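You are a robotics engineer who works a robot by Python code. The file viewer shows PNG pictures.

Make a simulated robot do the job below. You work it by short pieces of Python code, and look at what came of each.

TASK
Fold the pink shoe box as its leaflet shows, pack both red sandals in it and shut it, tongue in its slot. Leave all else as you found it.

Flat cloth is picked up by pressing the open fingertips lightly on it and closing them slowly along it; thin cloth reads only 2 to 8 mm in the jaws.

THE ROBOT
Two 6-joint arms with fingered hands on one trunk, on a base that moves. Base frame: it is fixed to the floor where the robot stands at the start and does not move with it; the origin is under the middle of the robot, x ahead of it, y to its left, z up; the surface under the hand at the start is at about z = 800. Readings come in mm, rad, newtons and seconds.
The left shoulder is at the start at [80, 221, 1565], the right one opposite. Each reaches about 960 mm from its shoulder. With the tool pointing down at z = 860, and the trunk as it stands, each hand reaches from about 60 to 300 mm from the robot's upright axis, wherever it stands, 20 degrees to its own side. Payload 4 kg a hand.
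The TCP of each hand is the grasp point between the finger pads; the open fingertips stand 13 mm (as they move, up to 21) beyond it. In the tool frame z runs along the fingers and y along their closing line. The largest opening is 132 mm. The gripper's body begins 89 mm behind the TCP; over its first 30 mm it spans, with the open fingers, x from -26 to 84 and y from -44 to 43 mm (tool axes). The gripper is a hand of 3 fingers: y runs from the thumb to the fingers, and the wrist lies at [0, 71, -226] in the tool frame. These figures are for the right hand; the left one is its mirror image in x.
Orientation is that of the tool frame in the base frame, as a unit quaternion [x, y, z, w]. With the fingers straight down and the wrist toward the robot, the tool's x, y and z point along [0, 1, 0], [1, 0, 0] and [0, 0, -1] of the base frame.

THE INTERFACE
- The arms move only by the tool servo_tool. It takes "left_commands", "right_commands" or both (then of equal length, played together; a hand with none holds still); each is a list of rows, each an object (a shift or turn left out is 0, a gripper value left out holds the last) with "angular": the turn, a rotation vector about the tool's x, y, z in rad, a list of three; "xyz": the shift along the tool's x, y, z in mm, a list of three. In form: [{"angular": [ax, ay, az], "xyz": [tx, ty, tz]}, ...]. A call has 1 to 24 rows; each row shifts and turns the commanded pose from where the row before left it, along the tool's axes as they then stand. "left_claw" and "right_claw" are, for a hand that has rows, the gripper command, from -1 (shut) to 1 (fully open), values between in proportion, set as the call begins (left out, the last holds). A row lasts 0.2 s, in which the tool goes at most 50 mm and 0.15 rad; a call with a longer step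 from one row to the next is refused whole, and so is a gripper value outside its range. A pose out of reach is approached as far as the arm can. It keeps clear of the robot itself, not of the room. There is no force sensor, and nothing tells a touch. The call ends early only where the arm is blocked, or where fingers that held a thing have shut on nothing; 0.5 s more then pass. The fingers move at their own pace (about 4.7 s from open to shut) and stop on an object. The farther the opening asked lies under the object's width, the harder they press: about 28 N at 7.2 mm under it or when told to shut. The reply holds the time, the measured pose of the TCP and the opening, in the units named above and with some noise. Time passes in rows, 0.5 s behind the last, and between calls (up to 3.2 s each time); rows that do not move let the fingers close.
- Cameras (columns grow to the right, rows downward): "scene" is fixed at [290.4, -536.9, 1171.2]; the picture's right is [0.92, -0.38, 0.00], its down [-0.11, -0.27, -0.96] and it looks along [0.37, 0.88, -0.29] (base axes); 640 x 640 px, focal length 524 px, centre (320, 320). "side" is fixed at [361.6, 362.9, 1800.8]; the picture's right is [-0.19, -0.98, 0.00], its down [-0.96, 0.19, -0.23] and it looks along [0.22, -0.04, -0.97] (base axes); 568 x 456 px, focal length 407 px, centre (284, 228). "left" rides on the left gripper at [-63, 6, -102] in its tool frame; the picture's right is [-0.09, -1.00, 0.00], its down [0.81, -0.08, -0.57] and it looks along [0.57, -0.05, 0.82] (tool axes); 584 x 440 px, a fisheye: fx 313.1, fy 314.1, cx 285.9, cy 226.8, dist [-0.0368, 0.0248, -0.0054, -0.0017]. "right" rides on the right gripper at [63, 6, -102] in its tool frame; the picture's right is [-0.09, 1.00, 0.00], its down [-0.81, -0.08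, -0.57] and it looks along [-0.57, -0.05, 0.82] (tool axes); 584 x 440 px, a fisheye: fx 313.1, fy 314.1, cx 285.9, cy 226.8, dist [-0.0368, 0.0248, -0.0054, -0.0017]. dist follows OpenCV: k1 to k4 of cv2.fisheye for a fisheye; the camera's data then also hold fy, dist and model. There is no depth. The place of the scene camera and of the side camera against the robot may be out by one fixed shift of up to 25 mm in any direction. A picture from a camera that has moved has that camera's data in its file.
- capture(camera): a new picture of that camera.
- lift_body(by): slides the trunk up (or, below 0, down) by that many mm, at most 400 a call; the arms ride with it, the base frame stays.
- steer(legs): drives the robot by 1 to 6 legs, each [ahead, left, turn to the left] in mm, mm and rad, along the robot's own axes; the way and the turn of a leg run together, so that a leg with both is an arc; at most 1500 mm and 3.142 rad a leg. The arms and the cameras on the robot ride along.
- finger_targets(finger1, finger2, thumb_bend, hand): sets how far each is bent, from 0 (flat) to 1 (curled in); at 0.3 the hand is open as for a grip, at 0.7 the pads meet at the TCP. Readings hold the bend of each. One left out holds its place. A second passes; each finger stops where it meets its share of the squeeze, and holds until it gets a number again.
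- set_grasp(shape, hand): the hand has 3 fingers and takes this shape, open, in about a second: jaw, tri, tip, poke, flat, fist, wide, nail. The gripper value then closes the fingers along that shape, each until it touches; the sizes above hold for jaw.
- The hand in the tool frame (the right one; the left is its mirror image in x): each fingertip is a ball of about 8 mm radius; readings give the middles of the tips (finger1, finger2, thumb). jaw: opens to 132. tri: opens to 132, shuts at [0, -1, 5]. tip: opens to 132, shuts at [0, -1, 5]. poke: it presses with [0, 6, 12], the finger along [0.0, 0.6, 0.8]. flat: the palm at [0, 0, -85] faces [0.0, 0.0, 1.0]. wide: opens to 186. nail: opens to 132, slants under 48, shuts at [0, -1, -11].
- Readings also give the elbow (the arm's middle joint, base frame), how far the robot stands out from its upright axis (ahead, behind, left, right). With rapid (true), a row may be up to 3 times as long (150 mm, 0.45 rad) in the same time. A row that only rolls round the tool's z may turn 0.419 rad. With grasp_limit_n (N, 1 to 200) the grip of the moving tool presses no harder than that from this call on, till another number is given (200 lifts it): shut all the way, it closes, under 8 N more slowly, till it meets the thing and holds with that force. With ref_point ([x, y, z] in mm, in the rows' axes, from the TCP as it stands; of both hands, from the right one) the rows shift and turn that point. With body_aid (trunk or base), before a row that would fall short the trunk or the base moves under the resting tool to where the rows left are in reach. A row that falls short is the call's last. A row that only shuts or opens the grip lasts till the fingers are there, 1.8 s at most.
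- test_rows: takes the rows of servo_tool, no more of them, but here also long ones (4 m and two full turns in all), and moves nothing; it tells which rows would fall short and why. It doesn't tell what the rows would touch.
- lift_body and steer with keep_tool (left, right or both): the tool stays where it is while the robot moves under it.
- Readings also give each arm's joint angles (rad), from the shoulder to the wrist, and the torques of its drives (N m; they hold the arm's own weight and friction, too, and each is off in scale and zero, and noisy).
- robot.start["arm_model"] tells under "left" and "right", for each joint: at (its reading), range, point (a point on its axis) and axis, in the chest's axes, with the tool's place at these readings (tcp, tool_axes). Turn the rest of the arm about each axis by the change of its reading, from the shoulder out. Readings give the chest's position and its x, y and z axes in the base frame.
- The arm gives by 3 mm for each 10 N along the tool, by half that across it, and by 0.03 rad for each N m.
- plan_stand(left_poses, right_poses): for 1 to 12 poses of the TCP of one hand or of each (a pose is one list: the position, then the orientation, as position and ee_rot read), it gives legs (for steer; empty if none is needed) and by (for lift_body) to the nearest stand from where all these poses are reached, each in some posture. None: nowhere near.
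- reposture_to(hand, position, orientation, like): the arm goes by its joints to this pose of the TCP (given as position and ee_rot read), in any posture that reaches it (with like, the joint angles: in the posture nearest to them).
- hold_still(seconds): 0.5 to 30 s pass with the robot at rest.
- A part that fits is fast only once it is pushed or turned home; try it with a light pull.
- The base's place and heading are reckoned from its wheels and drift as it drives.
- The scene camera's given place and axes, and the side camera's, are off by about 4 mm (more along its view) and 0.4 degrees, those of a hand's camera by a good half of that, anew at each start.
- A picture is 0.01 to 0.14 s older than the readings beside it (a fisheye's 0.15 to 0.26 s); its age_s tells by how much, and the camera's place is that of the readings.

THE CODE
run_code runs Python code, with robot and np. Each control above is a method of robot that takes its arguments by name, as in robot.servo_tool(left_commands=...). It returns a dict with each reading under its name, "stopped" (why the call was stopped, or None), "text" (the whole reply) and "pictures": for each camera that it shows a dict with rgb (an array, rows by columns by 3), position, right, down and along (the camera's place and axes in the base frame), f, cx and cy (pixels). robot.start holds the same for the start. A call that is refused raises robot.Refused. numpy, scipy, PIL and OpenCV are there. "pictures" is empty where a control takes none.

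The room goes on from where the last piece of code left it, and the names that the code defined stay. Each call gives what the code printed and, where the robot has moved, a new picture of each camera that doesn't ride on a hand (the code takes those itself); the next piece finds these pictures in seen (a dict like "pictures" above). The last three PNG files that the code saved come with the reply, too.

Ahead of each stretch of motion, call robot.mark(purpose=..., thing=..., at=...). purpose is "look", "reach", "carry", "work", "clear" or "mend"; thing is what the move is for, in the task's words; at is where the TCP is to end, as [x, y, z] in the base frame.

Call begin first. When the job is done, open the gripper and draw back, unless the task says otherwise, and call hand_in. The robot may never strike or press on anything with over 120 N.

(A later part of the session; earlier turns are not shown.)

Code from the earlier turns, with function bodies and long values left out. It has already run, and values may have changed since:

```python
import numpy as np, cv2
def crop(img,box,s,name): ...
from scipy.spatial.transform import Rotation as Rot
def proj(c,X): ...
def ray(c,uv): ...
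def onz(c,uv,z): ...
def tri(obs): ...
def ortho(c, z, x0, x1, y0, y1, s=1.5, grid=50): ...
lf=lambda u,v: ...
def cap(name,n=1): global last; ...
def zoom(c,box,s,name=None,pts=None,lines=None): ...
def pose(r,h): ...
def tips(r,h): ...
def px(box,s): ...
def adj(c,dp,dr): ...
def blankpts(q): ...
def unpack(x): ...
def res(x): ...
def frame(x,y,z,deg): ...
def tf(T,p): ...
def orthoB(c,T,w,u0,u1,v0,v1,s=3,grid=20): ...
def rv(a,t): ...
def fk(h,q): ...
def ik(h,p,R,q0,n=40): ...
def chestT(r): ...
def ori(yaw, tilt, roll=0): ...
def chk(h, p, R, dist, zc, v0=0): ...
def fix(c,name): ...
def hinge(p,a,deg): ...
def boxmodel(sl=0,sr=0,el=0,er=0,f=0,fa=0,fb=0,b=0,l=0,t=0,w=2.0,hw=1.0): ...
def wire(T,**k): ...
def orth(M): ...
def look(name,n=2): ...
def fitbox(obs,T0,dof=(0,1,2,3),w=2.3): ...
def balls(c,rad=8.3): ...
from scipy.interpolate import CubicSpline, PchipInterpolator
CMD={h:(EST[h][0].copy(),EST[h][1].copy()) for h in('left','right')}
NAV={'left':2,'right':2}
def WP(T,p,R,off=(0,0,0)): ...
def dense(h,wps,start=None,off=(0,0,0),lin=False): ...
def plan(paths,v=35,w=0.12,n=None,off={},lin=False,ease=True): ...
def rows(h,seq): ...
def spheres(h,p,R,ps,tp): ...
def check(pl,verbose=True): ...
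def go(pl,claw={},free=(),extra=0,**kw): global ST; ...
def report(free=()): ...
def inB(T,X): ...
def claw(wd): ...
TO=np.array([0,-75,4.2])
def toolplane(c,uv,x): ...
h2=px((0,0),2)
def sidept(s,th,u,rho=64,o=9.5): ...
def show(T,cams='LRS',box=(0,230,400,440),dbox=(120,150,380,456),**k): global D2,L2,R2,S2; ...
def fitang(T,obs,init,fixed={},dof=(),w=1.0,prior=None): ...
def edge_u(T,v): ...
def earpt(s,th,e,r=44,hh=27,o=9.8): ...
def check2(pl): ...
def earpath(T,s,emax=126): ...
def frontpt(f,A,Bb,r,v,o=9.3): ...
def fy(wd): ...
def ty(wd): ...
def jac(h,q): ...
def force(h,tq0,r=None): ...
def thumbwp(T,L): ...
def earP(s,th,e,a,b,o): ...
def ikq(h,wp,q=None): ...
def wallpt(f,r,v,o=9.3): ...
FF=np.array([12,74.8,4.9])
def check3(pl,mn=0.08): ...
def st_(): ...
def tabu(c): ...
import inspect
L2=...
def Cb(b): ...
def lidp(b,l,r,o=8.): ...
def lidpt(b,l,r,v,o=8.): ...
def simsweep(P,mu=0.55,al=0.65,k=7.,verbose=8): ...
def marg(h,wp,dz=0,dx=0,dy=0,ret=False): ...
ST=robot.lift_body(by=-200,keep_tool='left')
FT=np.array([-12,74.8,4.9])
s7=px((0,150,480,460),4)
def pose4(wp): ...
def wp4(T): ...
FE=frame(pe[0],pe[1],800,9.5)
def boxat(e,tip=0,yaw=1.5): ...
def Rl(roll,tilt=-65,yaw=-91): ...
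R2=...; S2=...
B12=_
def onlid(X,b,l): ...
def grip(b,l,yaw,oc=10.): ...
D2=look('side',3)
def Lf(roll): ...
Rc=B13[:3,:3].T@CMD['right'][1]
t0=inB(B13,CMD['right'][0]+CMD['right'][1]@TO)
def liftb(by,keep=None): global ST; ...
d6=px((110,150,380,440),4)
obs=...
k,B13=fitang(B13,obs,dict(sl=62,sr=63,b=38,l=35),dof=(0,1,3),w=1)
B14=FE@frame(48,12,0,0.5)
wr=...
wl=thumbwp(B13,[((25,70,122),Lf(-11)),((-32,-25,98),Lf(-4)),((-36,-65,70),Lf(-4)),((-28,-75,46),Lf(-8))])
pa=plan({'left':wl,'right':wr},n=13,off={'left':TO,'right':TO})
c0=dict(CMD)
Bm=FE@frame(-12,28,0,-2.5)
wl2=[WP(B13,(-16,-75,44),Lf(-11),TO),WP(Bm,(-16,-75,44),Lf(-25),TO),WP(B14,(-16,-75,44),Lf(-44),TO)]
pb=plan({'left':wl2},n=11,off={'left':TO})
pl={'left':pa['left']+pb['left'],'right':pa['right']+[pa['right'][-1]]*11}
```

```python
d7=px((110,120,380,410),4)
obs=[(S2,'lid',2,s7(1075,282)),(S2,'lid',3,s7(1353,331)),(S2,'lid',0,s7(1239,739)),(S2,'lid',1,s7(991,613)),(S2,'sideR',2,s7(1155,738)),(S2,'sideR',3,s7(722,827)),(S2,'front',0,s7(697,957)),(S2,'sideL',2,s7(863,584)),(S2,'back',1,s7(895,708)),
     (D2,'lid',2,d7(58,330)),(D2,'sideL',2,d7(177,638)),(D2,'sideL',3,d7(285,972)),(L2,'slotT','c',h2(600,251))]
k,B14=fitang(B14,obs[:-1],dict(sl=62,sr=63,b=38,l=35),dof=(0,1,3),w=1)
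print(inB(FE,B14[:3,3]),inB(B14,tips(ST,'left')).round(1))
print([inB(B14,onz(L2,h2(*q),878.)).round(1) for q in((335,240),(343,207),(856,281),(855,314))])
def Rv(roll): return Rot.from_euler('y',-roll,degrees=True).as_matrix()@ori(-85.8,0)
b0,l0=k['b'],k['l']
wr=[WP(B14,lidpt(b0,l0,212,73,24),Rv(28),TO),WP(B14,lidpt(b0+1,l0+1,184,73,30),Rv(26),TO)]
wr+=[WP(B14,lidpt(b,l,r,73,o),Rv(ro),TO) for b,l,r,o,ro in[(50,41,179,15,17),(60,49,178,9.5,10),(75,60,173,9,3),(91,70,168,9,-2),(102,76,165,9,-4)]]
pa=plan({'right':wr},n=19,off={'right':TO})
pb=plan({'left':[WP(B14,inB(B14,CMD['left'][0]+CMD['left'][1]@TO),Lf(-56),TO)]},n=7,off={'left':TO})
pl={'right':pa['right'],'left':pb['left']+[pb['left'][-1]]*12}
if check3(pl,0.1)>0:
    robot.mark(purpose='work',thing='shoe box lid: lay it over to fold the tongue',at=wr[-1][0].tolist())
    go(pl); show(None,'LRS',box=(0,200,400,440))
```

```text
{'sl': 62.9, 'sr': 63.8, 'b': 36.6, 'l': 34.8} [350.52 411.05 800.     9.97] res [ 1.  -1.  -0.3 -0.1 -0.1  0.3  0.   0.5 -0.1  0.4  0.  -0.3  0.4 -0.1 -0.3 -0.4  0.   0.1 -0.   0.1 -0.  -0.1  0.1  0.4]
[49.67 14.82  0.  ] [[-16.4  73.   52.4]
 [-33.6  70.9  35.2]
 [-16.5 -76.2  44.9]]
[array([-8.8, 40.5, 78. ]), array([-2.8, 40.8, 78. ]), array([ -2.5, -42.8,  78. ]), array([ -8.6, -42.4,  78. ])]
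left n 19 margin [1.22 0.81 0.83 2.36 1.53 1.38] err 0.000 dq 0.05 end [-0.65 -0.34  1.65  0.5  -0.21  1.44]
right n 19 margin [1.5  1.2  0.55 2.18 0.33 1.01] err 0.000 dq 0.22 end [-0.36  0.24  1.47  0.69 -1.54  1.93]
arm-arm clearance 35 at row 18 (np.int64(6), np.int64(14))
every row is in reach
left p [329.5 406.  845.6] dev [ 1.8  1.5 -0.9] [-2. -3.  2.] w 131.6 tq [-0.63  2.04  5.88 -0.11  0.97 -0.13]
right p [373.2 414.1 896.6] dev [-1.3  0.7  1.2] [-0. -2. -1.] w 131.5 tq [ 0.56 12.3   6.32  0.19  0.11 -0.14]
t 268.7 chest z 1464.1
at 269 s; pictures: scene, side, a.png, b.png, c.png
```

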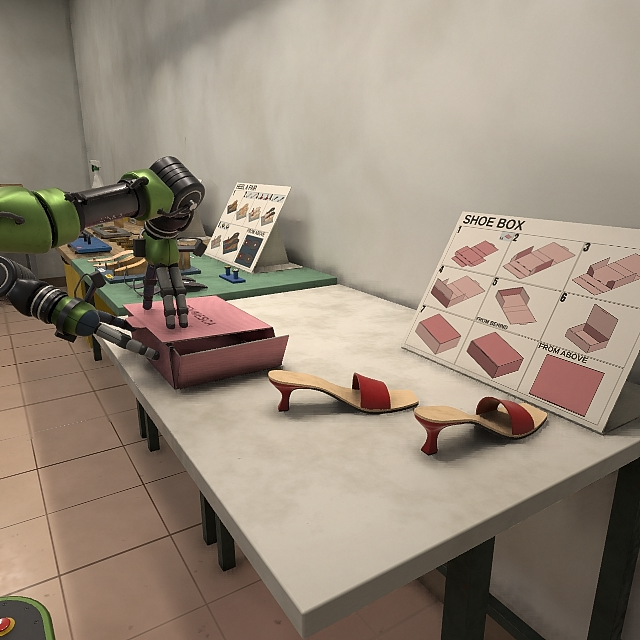

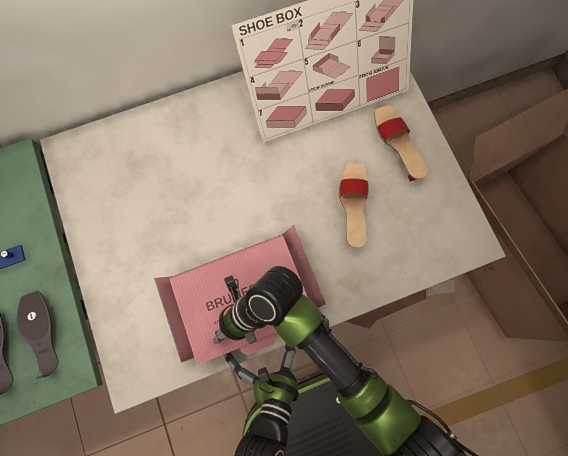

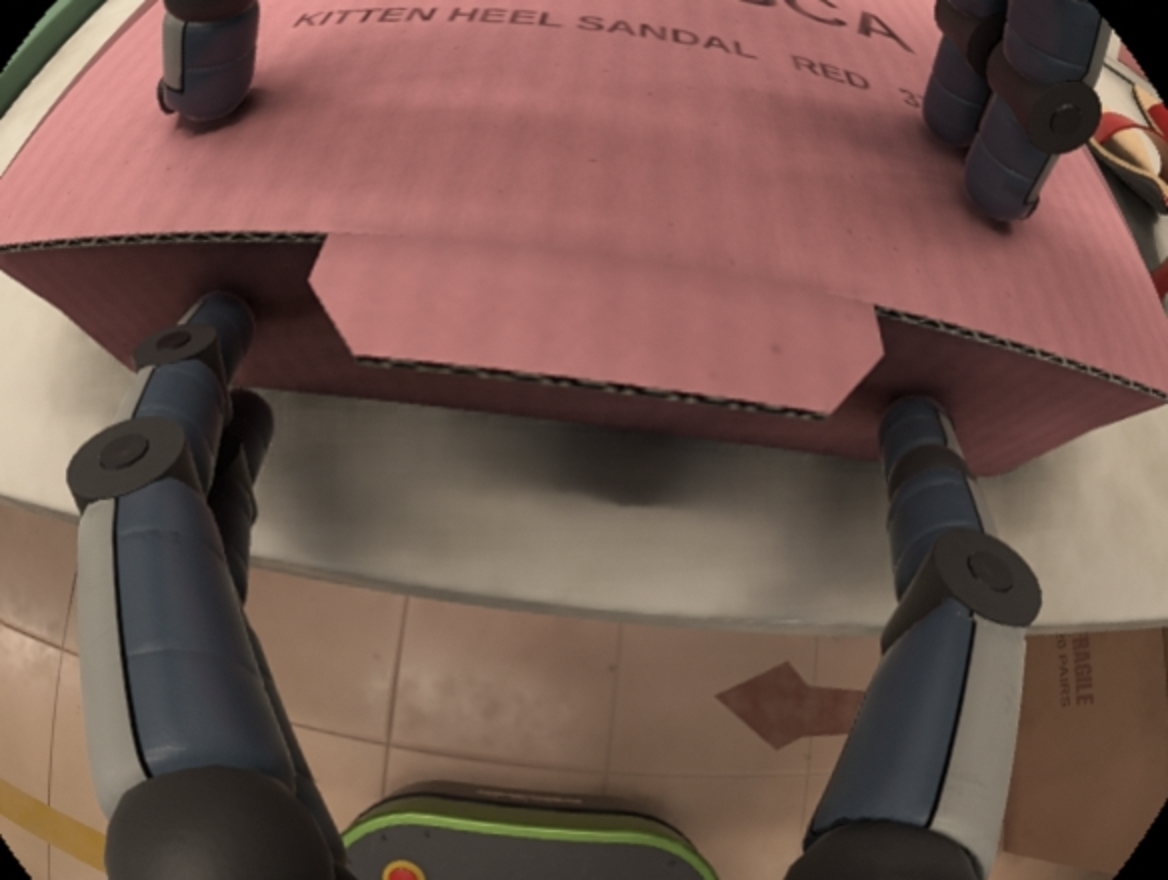

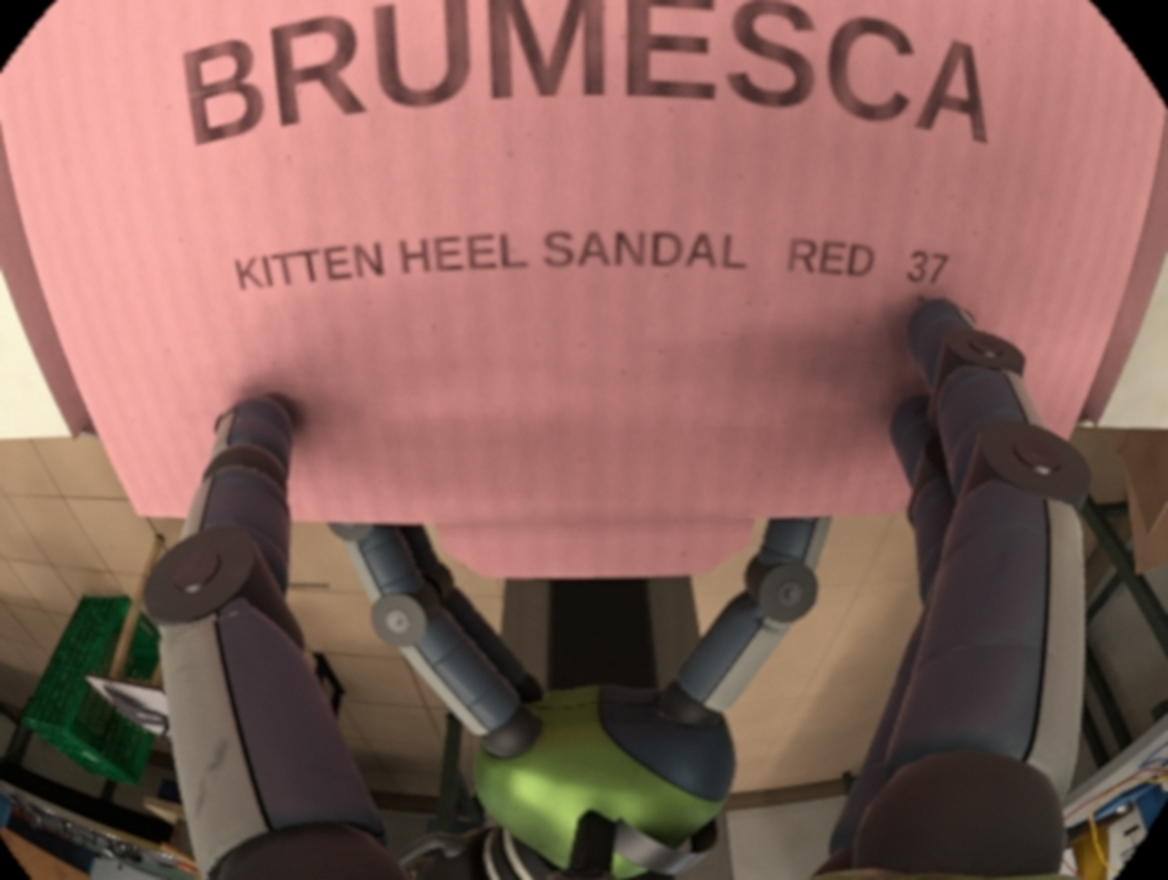

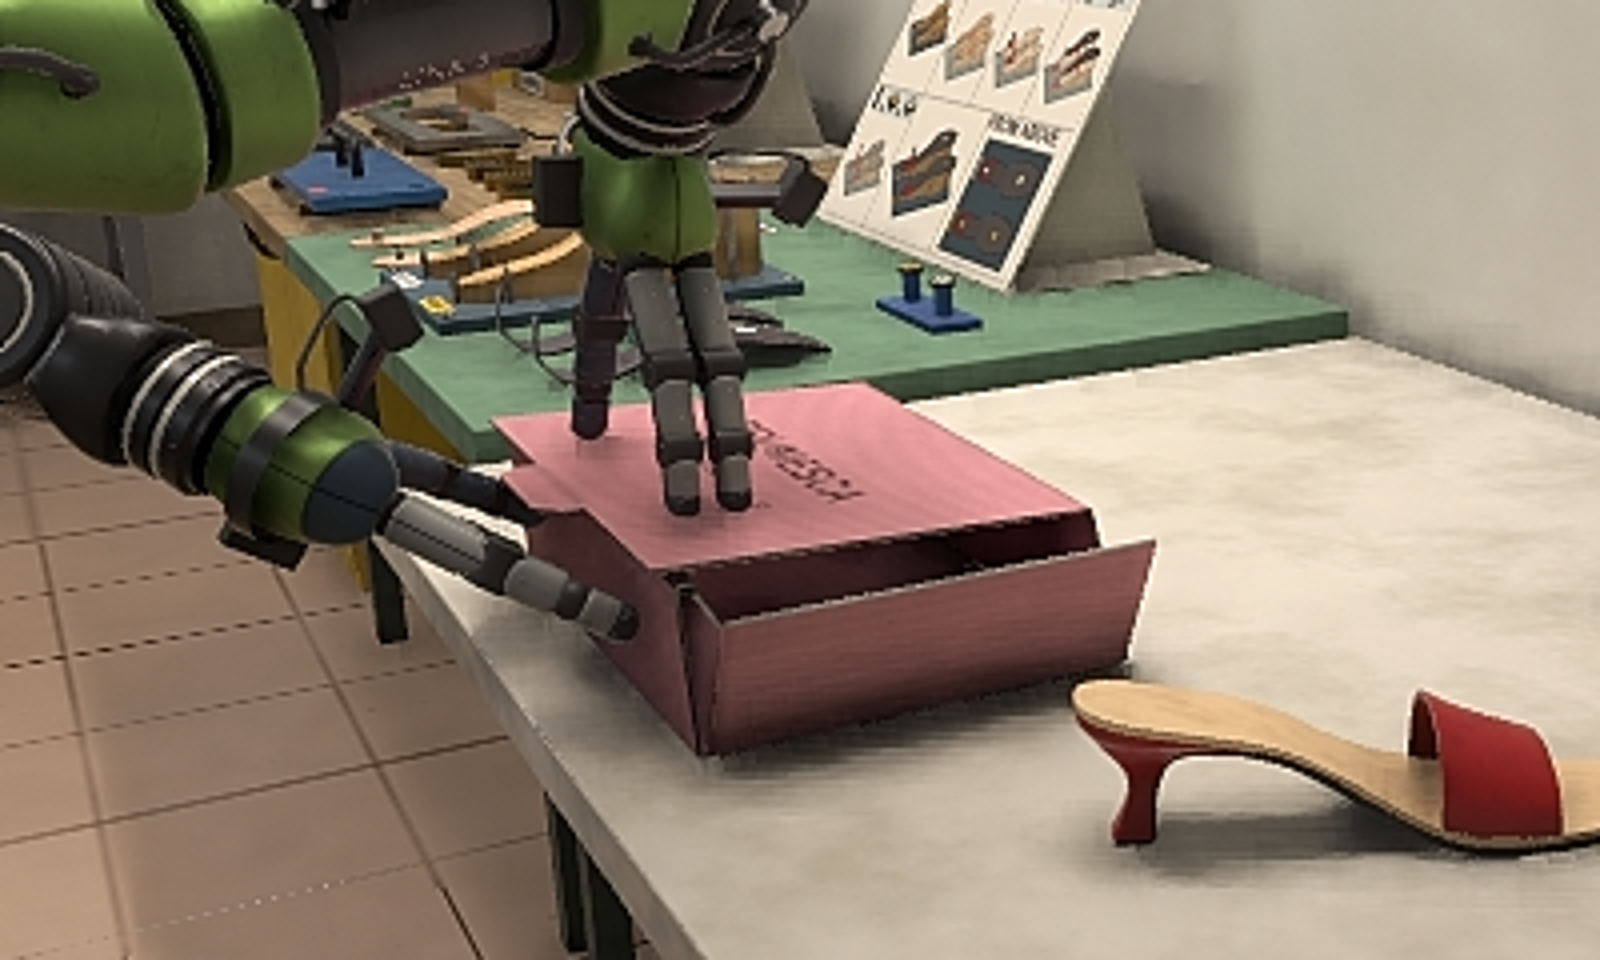

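```python
s8=px((0,200,400,440),4)
obs=[(L2,'tongue',1,h2(327,233)),(L2,'tongue',0,h2(876,305)),(L2,'tongue',3,h2(355,355)),(L2,'tongue',4,h2(826,413)),(R2,'tongue',3,h2(481,577)),(R2,'tongue',4,h2(714,573)),(R2,'lid',2,h2(138,515)),(S2,'lid',0,s8(1090,505)),(S2,'lid',1,s8(866,382)),(S2,'lid',3,s8(650,570)),(S2,'lid',2,s8(491,418))]
k,_=fitang(B14,obs,dict(b=100,l=78,t=0),w=0)
print(lidp(k['b'],k['l'],199.5,0)); print(inB(B14,tips(ST,'right')).round(1),inB(B14,tips(ST,'left')).round(1))
for a,b_ in(((355,355),(481,577)),((826,413),(714,573)),((327,233),(436,524)),((876,305),(755,519))):
    print(inB(B14,tri([(L2,h2(*a)),(R2,h2(*b_))])[0] if isinstance(tri([(L2,h2(*a)),(R2,h2(*b_))]),tuple) else tri([(L2,h2(*a)),(R2,h2(*b_))])))
```

```text
{'b': 102.0, 'l': 75.9, 't': 1.2} [350.52 411.05 800.     9.97] res [ 1.4 -0.1 -8.4 -2.1 -2.8  0.3 -3.1 -0.2 -1.6  0.4 -8.8  0.3  0.6  2.2  0.2  0.3 -1.4 -0.  -0.2  0.2 -0.8  0.6]
[-16.42  84.27]
[[ 39.3 -73.5  90.4]
 [ 15.7 -75.2  91.4]
 [ 16.9  74.2  91.7]] [[-14.3  73.1  52.4]
 [-27.5  71.4  31.8]
 [-15.1 -75.9  44.1]]
[-36.22  29.2   85.54]
[-35.87 -33.21  85.19]
[-16.34  38.92  84.97]
[-16.13 -42.71  85.03]
at 269 s; pictures: none, as the robot has not moved
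```

```python
Ct=np.array([-18.8,79.])
def tpt(t,s=15.5,o=9,v=10): a=np.radians(t); q=Ct+s*np.array([-np.cos(a),-np.sin(a)])+o*np.array([-np.sin(a),np.cos(a)]); return np.array([q[0],v,q[1]])
r0=inB(B14,CMD['right'][0]+CMD['right'][1]@TO); print(r0)
pr=plan({'right':thumbwp(B14,[(r0+[-2.5,0,-3],Rv(-3)),(r0+[-2.8,0,-11.5],Rv(-1))])},n=3,off={'right':TO})
wl=thumbwp(B14,[((-36,-68,58),Lf(-56)),((-48,-52,92),Lf(-56)),((-41,-10,104),Lf(-56)),(tpt(0,o=14),Lf(-56))])
pa=plan({'left':wl},n=7,off={'left':TO})
c0=dict(CMD); CMD['left']=pa['left'][-1]
wl2=thumbwp(B14,[(tpt(t,o=o),Lf(-56)) for t,o in((0,8),(25,7),(50,7),(75,7),(98,7),(116,6.5))])
pb=plan({'left':wl2},n=11,off={'left':TO}); CMD.update(c0)
pl={'left':[CMD['left']]*3+pa['left']+pb['left'],'right':pr['right']+[pr['right'][-1]]*18}
if check3(pl,0.1)>0:
    robot.mark(purpose='work',thing='tongue of the shoe box lid: fold it',at=wl2[-1][0].tolist())
    go(pl); print(inB(B14,tips(ST,'right')).round(1),inB(B14,tips(ST,'left')).round(1)); show(None,'LRS',box=(0,200,400,440))
```

```text
[18.3  73.   91.56]
left n 21 margin [1.2  0.63 0.62 1.77 1.5  1.42] err 0.000 dq 0.25 end [-0.28 -0.45  1.78  1.09 -0.5   0.72]
right n 21 margin [1.49 1.36 1.08 2.18 0.48 1.08] err 0.000 dq 0.02 end [-0.37  0.21  1.48  0.67 -1.48  1.9 ]
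arm-arm clearance 25 at row 2 (np.int64(6), np.int64(14))
every row is in reach
left p [309.6 489.5 865.6] dev [-2.4 -0.9  1. ] [ -2.  -2. -11.] w 130.4 tq [ 0.7   1.87  6.75  0.22  1.52 -0.17]
right p [372.6 414.  891.2] dev [1.  1.1 7. ] [-0. -8. -1.] w 131.8 tq [ 0.59  6.27  1.55 -0.41 -0.75  0.19]
t 273.5 chest z 1464.2
[[ 39.  -73.5  86. ]
 [ 16.3 -74.9  85.8]
 [ 17.2  73.8  87.1]] [[-18.5 158.7  72.4]
 [-31.6 157.2  51.9]
 [-22.2   8.8  64. ]]
at 273 s; pictures: scene, side, a.png, b.png, c.png
```

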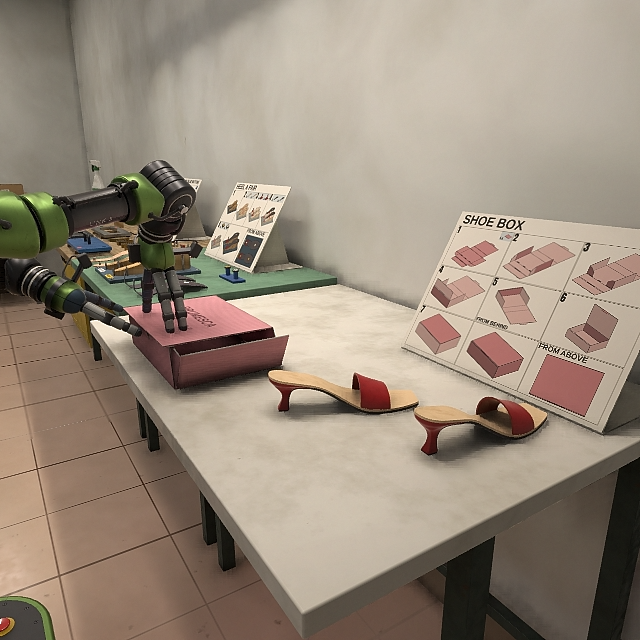

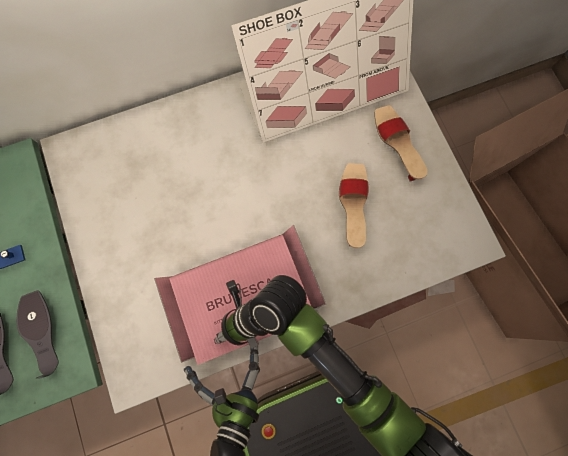

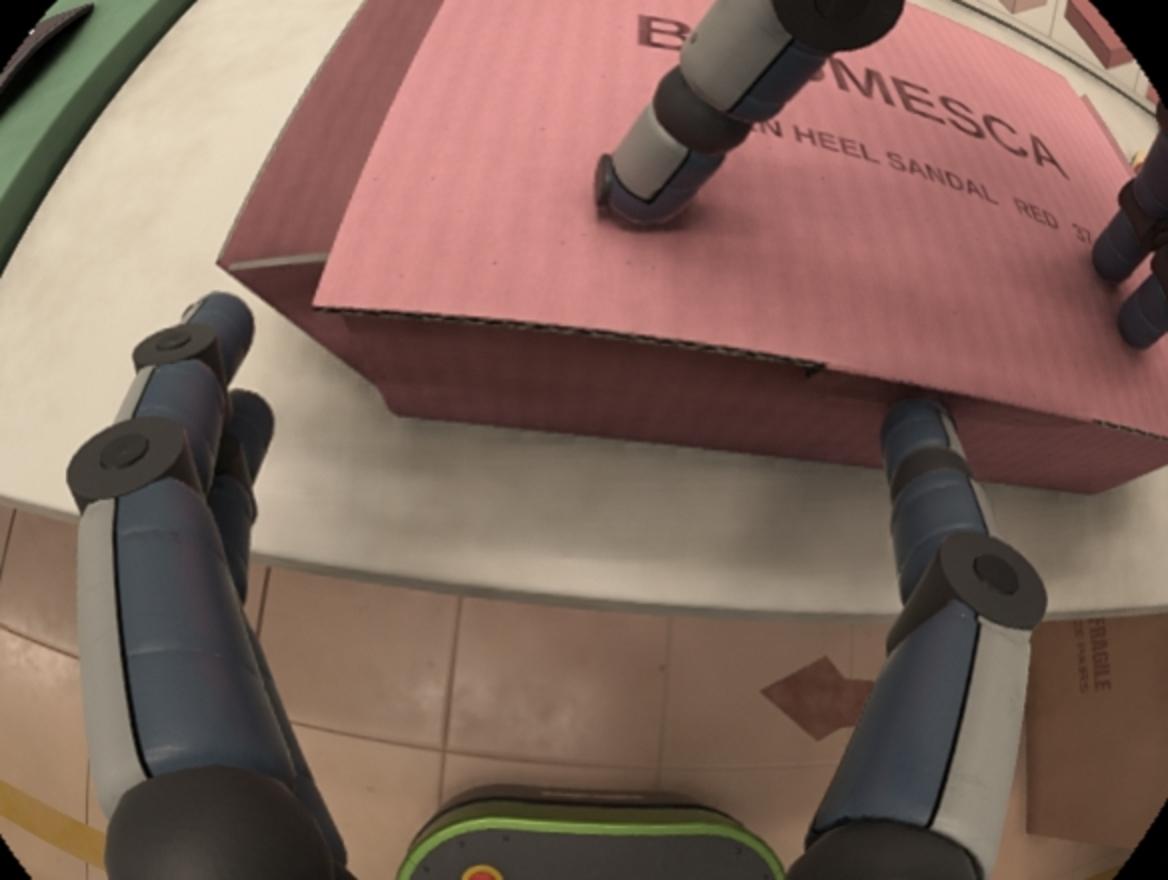

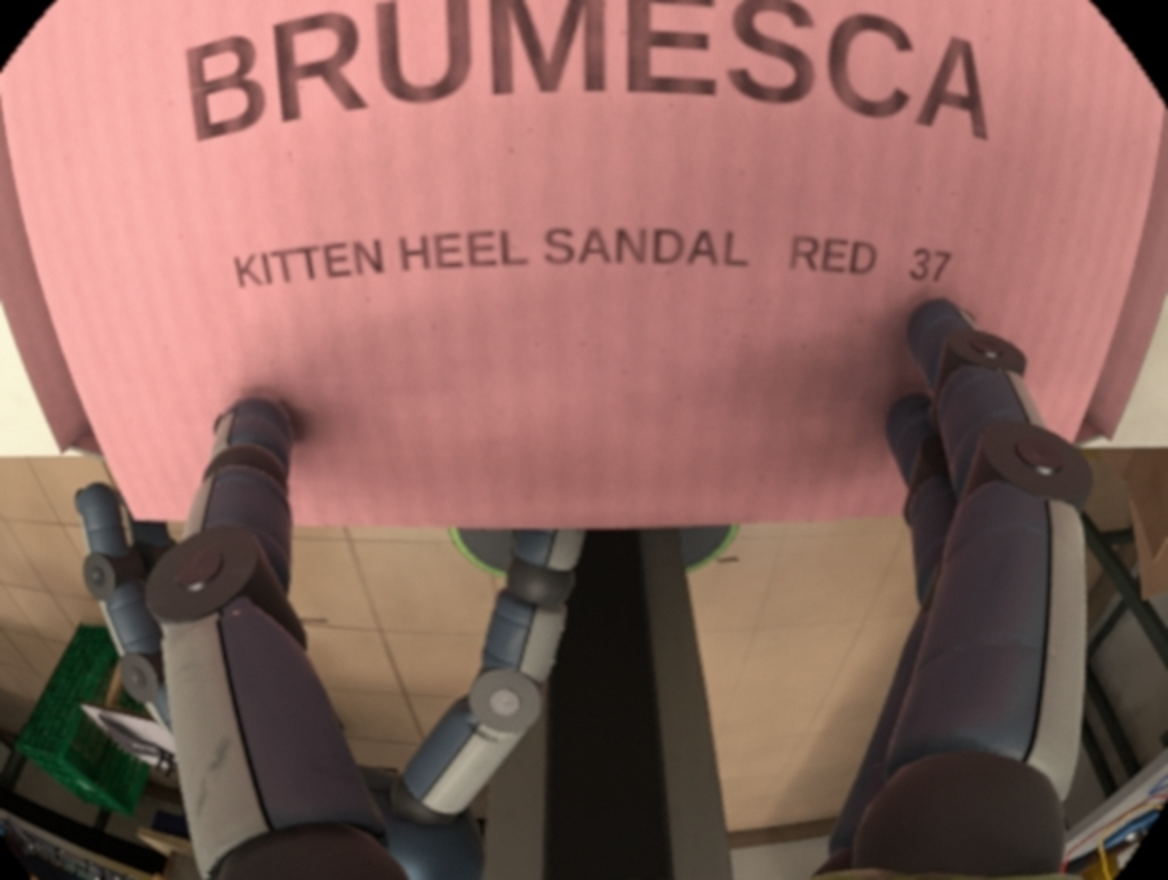

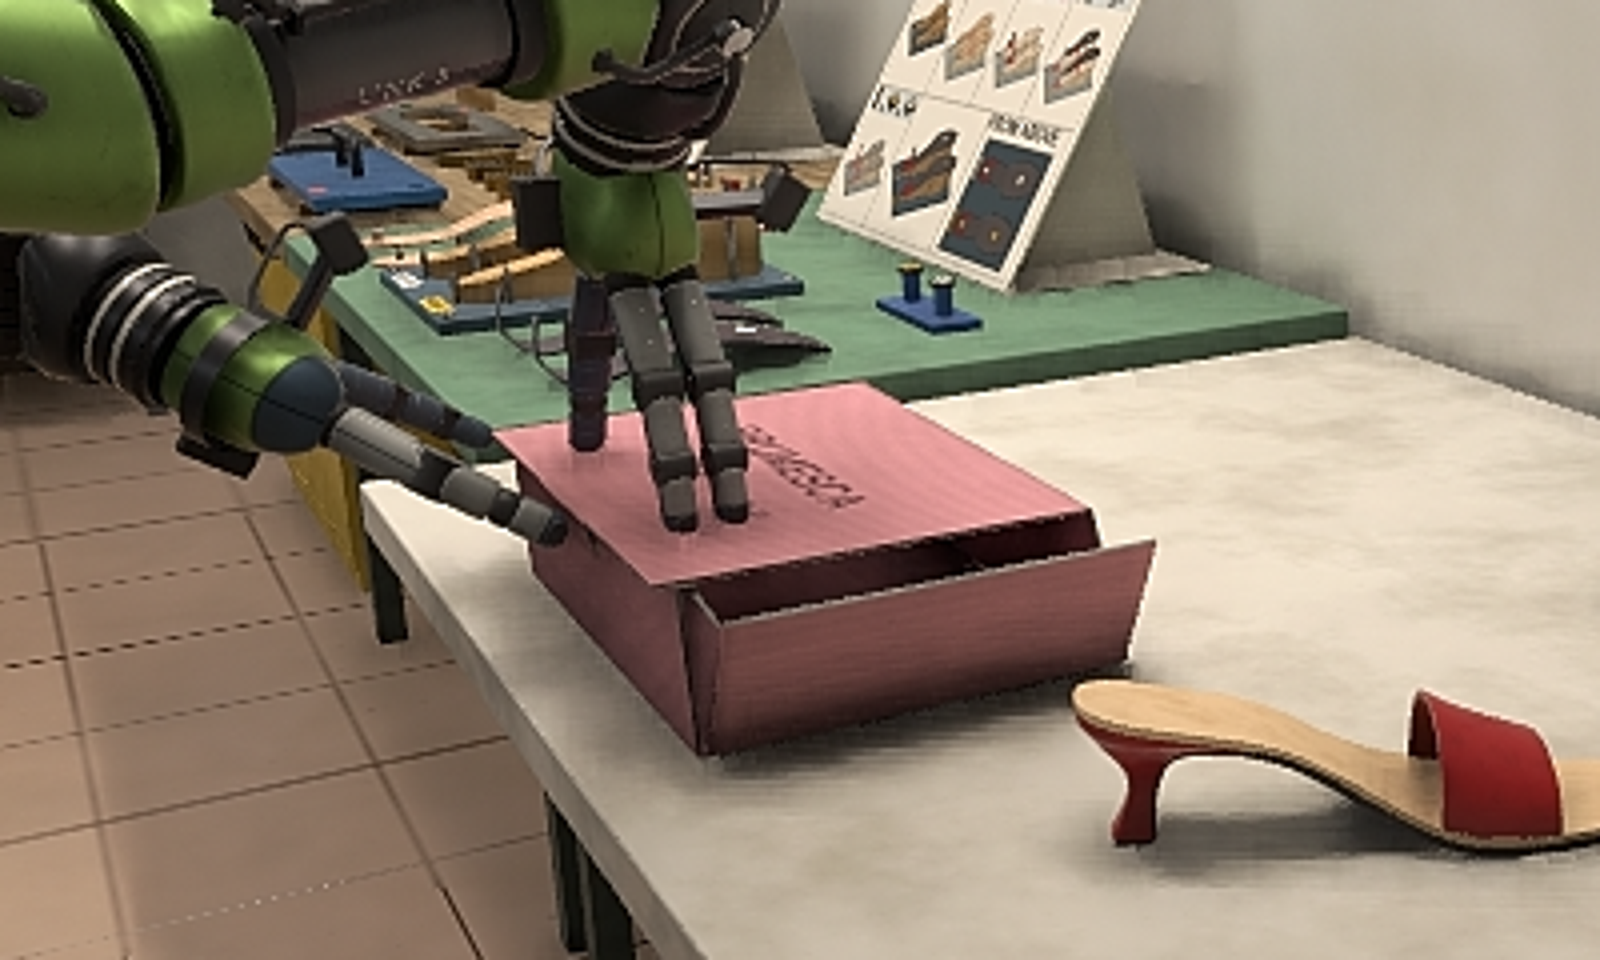

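```python
l0_=inB(B14,CMD['left'][0]+CMD['left'][1]@TO); print(l0_)
pl=plan({'left':thumbwp(B14,[(l0_+[3.5,0,-1],Lf(-57))])},n=2,off={'left':TO})
robot.mark(purpose='work',thing='tongue of the shoe box lid: fold it',at=pl['left'][-1][0].tolist())
go(pl,extra=12); print(inB(B14,tips(ST,'right')).round(1),inB(B14,tips(ST,'left')).round(1))
S2=look('scene',3); zoom(S2,(110,300,200,380),12,'c.png')
wl=thumbwp(B14,[((-27,5,54),Lf(-56)),((-26,-35,44),Lf(-56)),((-20,-72,44),Lf(-56)),((-16.3,-75,44),Lf(-56))])
pl=plan({'left':wl},n=6,off={'left':TO})
if check3(pl,0.1)>0:
    robot.mark(purpose='reach',thing='front wall of the shoe box (steady it)',at=wl[-1][0].tolist())
    go(pl); show(None,'L'); S2=look('scene',3); zoom(S2,(110,300,200,380),12,'b.png')
```

```text
[-17.85  10.    62.22]
left p [312.8 489.4 864.3] dev [-2.7 -1.6  0.8] [  1.  -2. -15.] w 132.1 tq [ 0.87  2.88  6.63  0.25  1.77 -0.18]
right p [372.7 413.8 890.9] dev [1.1 0.9 6.7] [ -2. -10.  -3.] w 131.9 tq [ 0.5   6.55  1.88 -0.17 -0.88  0.21]
t 276.4 chest z 1464.3
[[ 39.  -73.7  85.9]
 [ 15.  -76.3  86.2]
 [ 17.4  73.6  86.7]] [[-15.1 158.   71.5]
 [-27.9 156.6  50.7]
 [-18.3   8.5  62.5]]
left n 6 margin [1.23 0.69 0.81 1.73 1.54 1.63] err 0.000 dq 0.23 end [-0.63 -0.34  1.64  0.57 -0.21  1.37]
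arm-arm clearance 25 at row 5 (np.int64(6), np.int64(14))
every row is in reach
left p [329.1 407.8 847. ] dev [0.8 0.9 0.7] [4. 0. 3.] w 132.1 tq [-0.31  2.89  5.99  0.01  0.93 -0.25]
right p [372.1 413.7 890.8] dev [0.5 0.8 6.6] [-2. -6. -3.] w 131.2 tq [ 1.39  7.14  2.39 -0.47 -0.25 -0.15]
t 278.0 chest z 1464.3
at 278 s; pictures: scene, side, c.png, a.png, b.png
```

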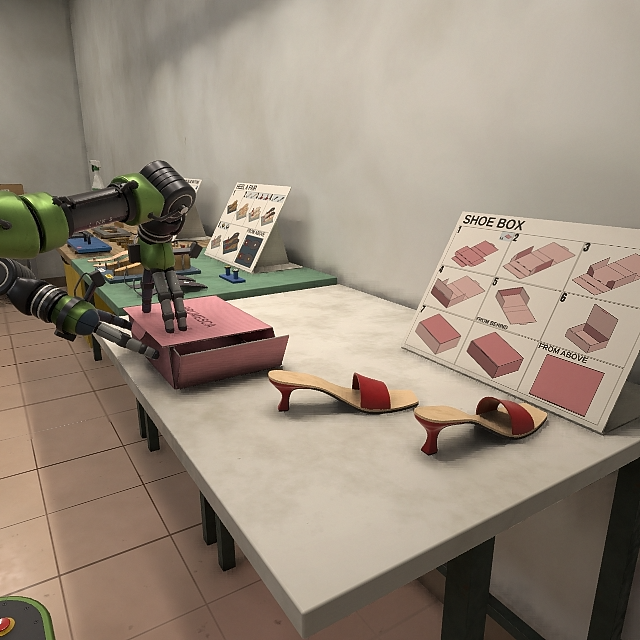

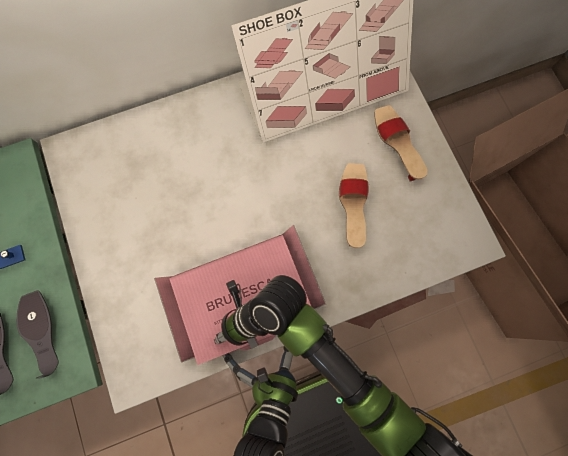

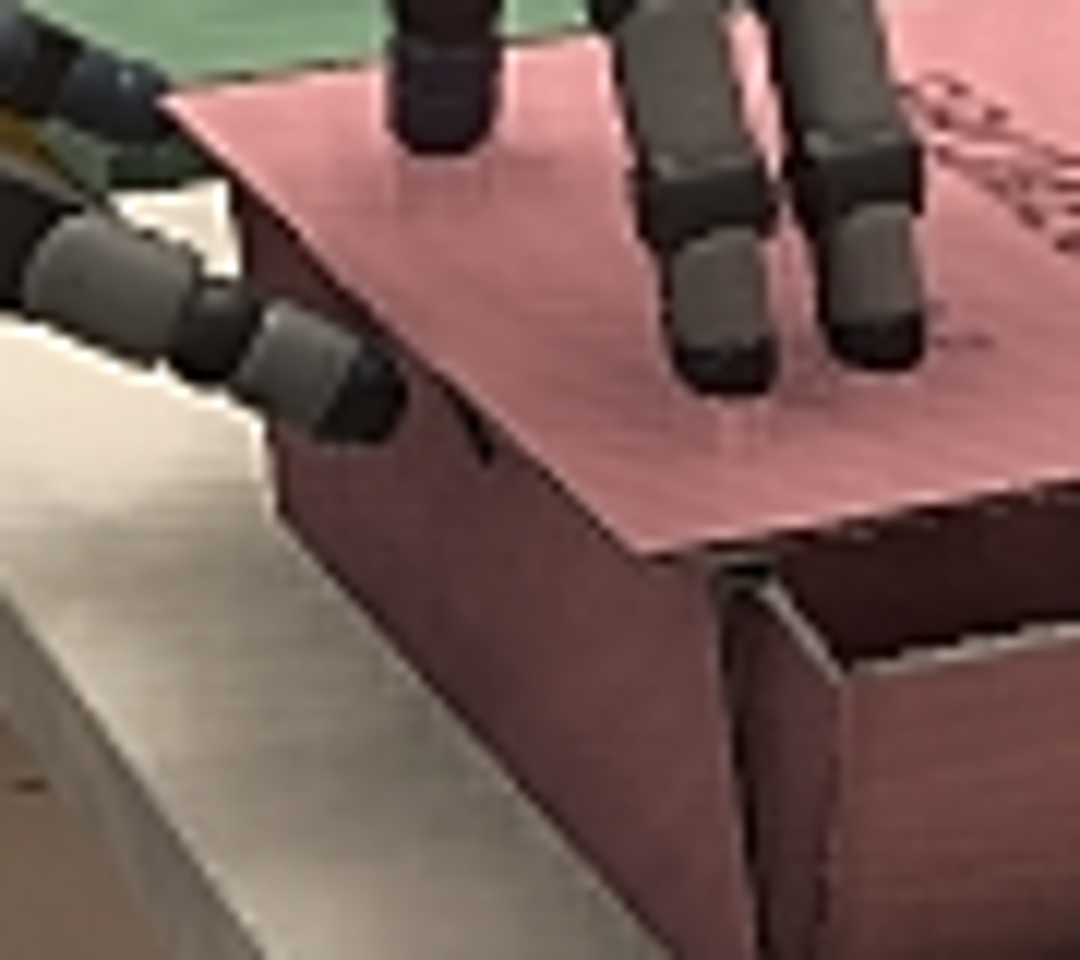

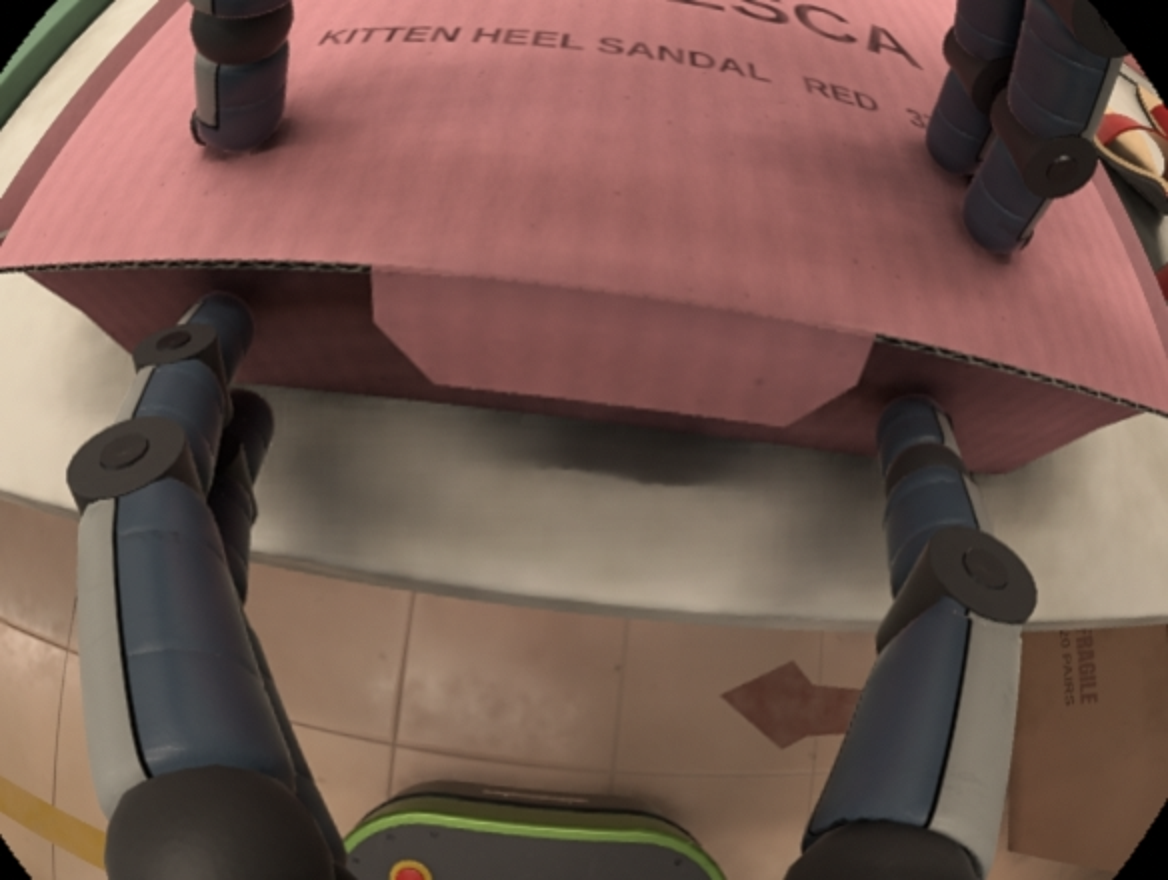

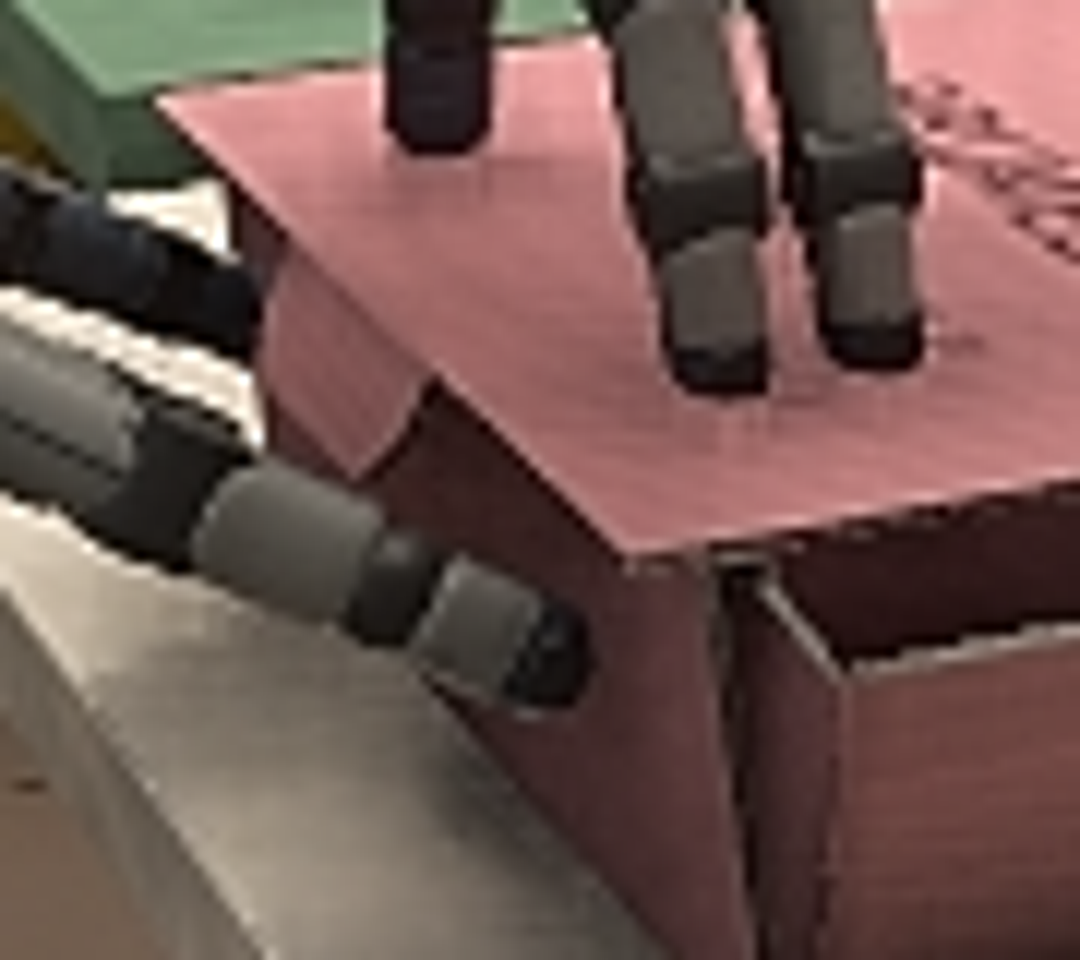

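```python
src=inspect.getsource(boxmodel).replace('[(476,-39),(476,39),(486,39),(496,30),(496,-30),(486,-39)]','[(476,-40.7),(476,40.7),(484.5,40.7),(496,31),(496,-31),(484.5,-40.7)]').replace('[(-80.5,-41),(-80.5,41),(-86,41),(-86,-41)]','[(-80,-41.7),(-80,41.7),(-86,41.7),(-86,-41.7)]'); exec(src)
s9=px((110,300,200,380),12)
obs=[(L2,'tongue',1,h2(372,267)),(L2,'tongue',0,h2(874,335)),(L2,'tongue',3,h2(434,383)),(L2,'tongue',4,h2(783,426)),(L2,'tongue',2,h2(374,320)),(L2,'tongue',5,h2(857,384)),(S2,'tongue',4,s9(352,478)),(S2,'lid',3,s9(625,555)),(S2,'lid',2,s9(150,97))]
k,T_=fitang(B14,obs,dict(b=102,l=78,t=55),w=0,dof=(1,))
print(lidp(k['b'],k['l'],199.5,0))
def Mc(a,mx,al,M0): 
    m=np.maximum(mx,a); rest=np.minimum(al*mx+0.47*(m-mx),m); return M0*(0.8+0.2*m/90)*(a-rest)/(m-rest)
def sim2(P,b,r,bm,lm,mu=0.6,Mb0=350,Ml0=350,verbose=8,roll=None):
    out=[]; thp=None
    for i,X in enumerate(P):
        bs=np.linspace(-5,125,2601); C=Cb(bs).T; d=X-C; D=np.linalg.norm(d,axis=1); rr=np.sqrt(np.maximum(D**2-81,1)); th=np.degrees(np.arctan2(d[:,1],d[:,0])+np.arcsin(np.minimum(9/D,1)))
        th=(th+90)%360-90; ll=th-bs
        Ml=Mc(ll,lm,0.5,Ml0)+27*np.cos(np.radians(th)); Mb=Mc(bs,bm,0.54,Mb0)+27*np.cos(np.radians(th))+25*np.cos(np.radians(bs))
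        F=Ml/rr; Pn=(F*(rr+77.5*np.cos(np.radians(ll)))-Mb)/(77.5*np.sin(np.radians(ll))+1e-6)
        ok=np.where((np.abs(Pn)<=mu*F)&(F>0)&(ll<178)&(rr>15))[0]
        if len(ok)==0: continue
        j=ok[np.argmin(np.abs(rr[ok]-r)+0.05*np.abs(bs[ok]-b))]
        b,r=bs[j],rr[j]; lm=max(lm,ll[j]); a=np.radians(th[j]); a2=a+np.radians(55); tip=lidp(b,ll[j],199.5,0)+20*np.array([np.cos(a2),np.sin(a2)])
        out.append((*X,b,ll[j],th[j],r,F[j],Pn[j]/F[j],-F[j]*np.sin(a)-Pn[j]*np.cos(a),*tip))
    o=np.array(out); print('X b l th r F P/F Fh tip'); print(o[::verbose].round(1)); print(o[-1].round(1))
key=np.array([[17,88],[24,112],[60,118],[110,110],[155,94],[180,72],[190,52.]])
s=np.r_[0,np.cumsum(np.linalg.norm(np.diff(key,axis=0),axis=1))]; P=PchipInterpolator(s,key)(np.linspace(0,s[-1],120))
for kw in(dict(),dict(mu=0.5,Ml0=420),dict(mu=0.75,Mb0=420)): sim2(P,102,165,102,78,verbose=10,**kw)
```

```text
{'b': 99.7, 'l': 80.5, 't': 59.8} [350.52 406.9  800.     9.97] res [-0.3  1.3 -0.   1.2 -1.2  0.   2.4  0.2 -0.2 -1.1  0.2 -2.   2.1  1.2  2.7  1.2  1.4  0.8]
[-13.54  76.91]
X b l th r F P/F Fh tip
[[ 17.   88.  102.8  76.4 179.2 165.    1.8   0.    0.  -29.4  63.3]
 [ 21.2 108.2 101.6  70.5 172.2 164.9   1.5  -0.3  -0.7 -27.9  89.4]
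 [ 32.  114.9  94.4  75.9 170.3 164.9   1.8   0.4   0.4 -17.7  97.7]
 [ 52.3 117.7  91.2  77.1 168.3 150.    2.    0.6   0.8 -12.5 105.2]
 [ 70.9 117.4  90.1  76.9 166.9 133.6   2.3   0.6   0.8 -10.3 110.2]
 [ 88.9 114.6  89.   77.4 166.4 116.9   2.6   0.6   0.9  -8.6 112.1]
 [106.7 110.8  86.4  80.2 166.6 102.1   3.1   0.6   1.1  -5.2 111.3]
 [124.3 106.3  80.8  86.6 167.3  91.3   3.5   0.6   1.3   2.  107.8]
 [141.7 100.2  72.6  96.1 168.7  83.8   3.9   0.6   1.5  12.1 100.3]
 [157.6  92.5  63.6 106.7 170.3  78.4   4.3   0.6   1.8  22.7  89.7]
 [172.1  81.1  53.9 119.5 173.4  74.    4.7   0.6   2.2  33.2  71.6]
 [183.2  67.1  45.5 133.  178.5  70.4   5.1   0.6   2.9  42.   45.4]]
[190.   52.   40.1 146.6 186.7  67.7   5.4   0.6   3.9  50.6  10.2]
X b l th r F P/F Fh tip
[[ 17.   88.  102.8  76.4 179.2 165.    2.2   0.5   1.  -29.4  63.3]
 [ 21.2 108.2 101.6  70.5 172.2 164.9   1.8   0.2   0.1 -27.9  89.4]
 [ 32.  114.9  97.6  72.3 169.9 160.8   2.    0.5   0.6 -21.8  98.8]
 [ 52.3 117.7  96.3  71.3 167.6 143.5   2.2   0.5   0.6 -19.1 107.5]
 [ 70.9 117.4  95.4  70.7 166.1 126.8   2.4   0.5   0.6 -16.9 113.1]
 [ 88.9 114.6  94.8  70.6 165.3 109.5   2.8   0.5   0.6 -15.7 115.7]
 [106.7 110.8  94.2  70.9 165.1  92.2   3.3   0.5   0.7 -14.7 116.9]
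 [124.3 106.3  93.2  71.9 165.2  75.1   4.2   0.5   1.  -13.5 116.5]
 [141.7 100.2  90.7  76.8 167.5  59.7   6.2   0.5   1.7 -11.4 108.3]
 [157.6  92.5  77.4  95.9 173.3  59.7   6.7   0.4   1.7   4.5  84.8]
 [172.1  81.1  65.  114.2 179.2  59.7   7.    0.3   1.8  20.5  57.7]
 [183.2  67.1  55.  131.1 186.1  59.7   7.2   0.2   2.1  35.4  25.9]]
[190.   52.   48.9 146.7 195.6  59.7   7.5   0.1   2.4  51.2 -13.1]
X b l th r F P/F Fh tip
[[ 17.   88.  102.8  76.4 179.2 165.    1.8  -0.5  -0.9 -29.4  63.3]
 [ 21.2 108.2 100.4  72.  172.4 166.6   1.6  -0.7  -1.4 -26.2  89. ]
 [ 32.  114.9  93.1  77.3 170.4 166.6   1.9   0.1  -0.1 -16.   97.3]
 [ 52.3 117.7  80.6  88.3 169.  164.1   2.    0.7   1.1   1.4 101.8]
 [ 70.9 117.4  79.2  88.5 167.7 147.9   2.2   0.7   1.1   3.8 106.1]
 [ 88.9 114.6  77.1  90.1 167.2 132.7   2.4   0.7   1.2   6.9 107.2]
 [106.7 110.8  74.1  93.  167.1 118.6   2.7   0.7   1.4  10.9 106.6]
 [124.3 106.3  70.2  96.9 167.1 105.7   3.1   0.7   1.6  16.  105.1]
 [141.7 100.2  64.8 102.8 167.6  94.5   3.5   0.7   1.8  22.5 100.6]
 [157.6  92.5  58.3 110.4 168.7  85.5   4.    0.7   2.1  29.6  92.1]
 [172.1  81.1  50.7 121.1 171.7  78.1   4.4   0.7   2.7  37.   75.1]
 [183.2  67.1  43.7 133.5 177.2  72.4   4.9   0.7   3.4  43.5  48.6]]
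[190.   52.   39.4 146.6 186.   68.4   5.4   0.7   4.6  50.8  12. ]
at 278 s; pictures: none, as the robot has not moved
```

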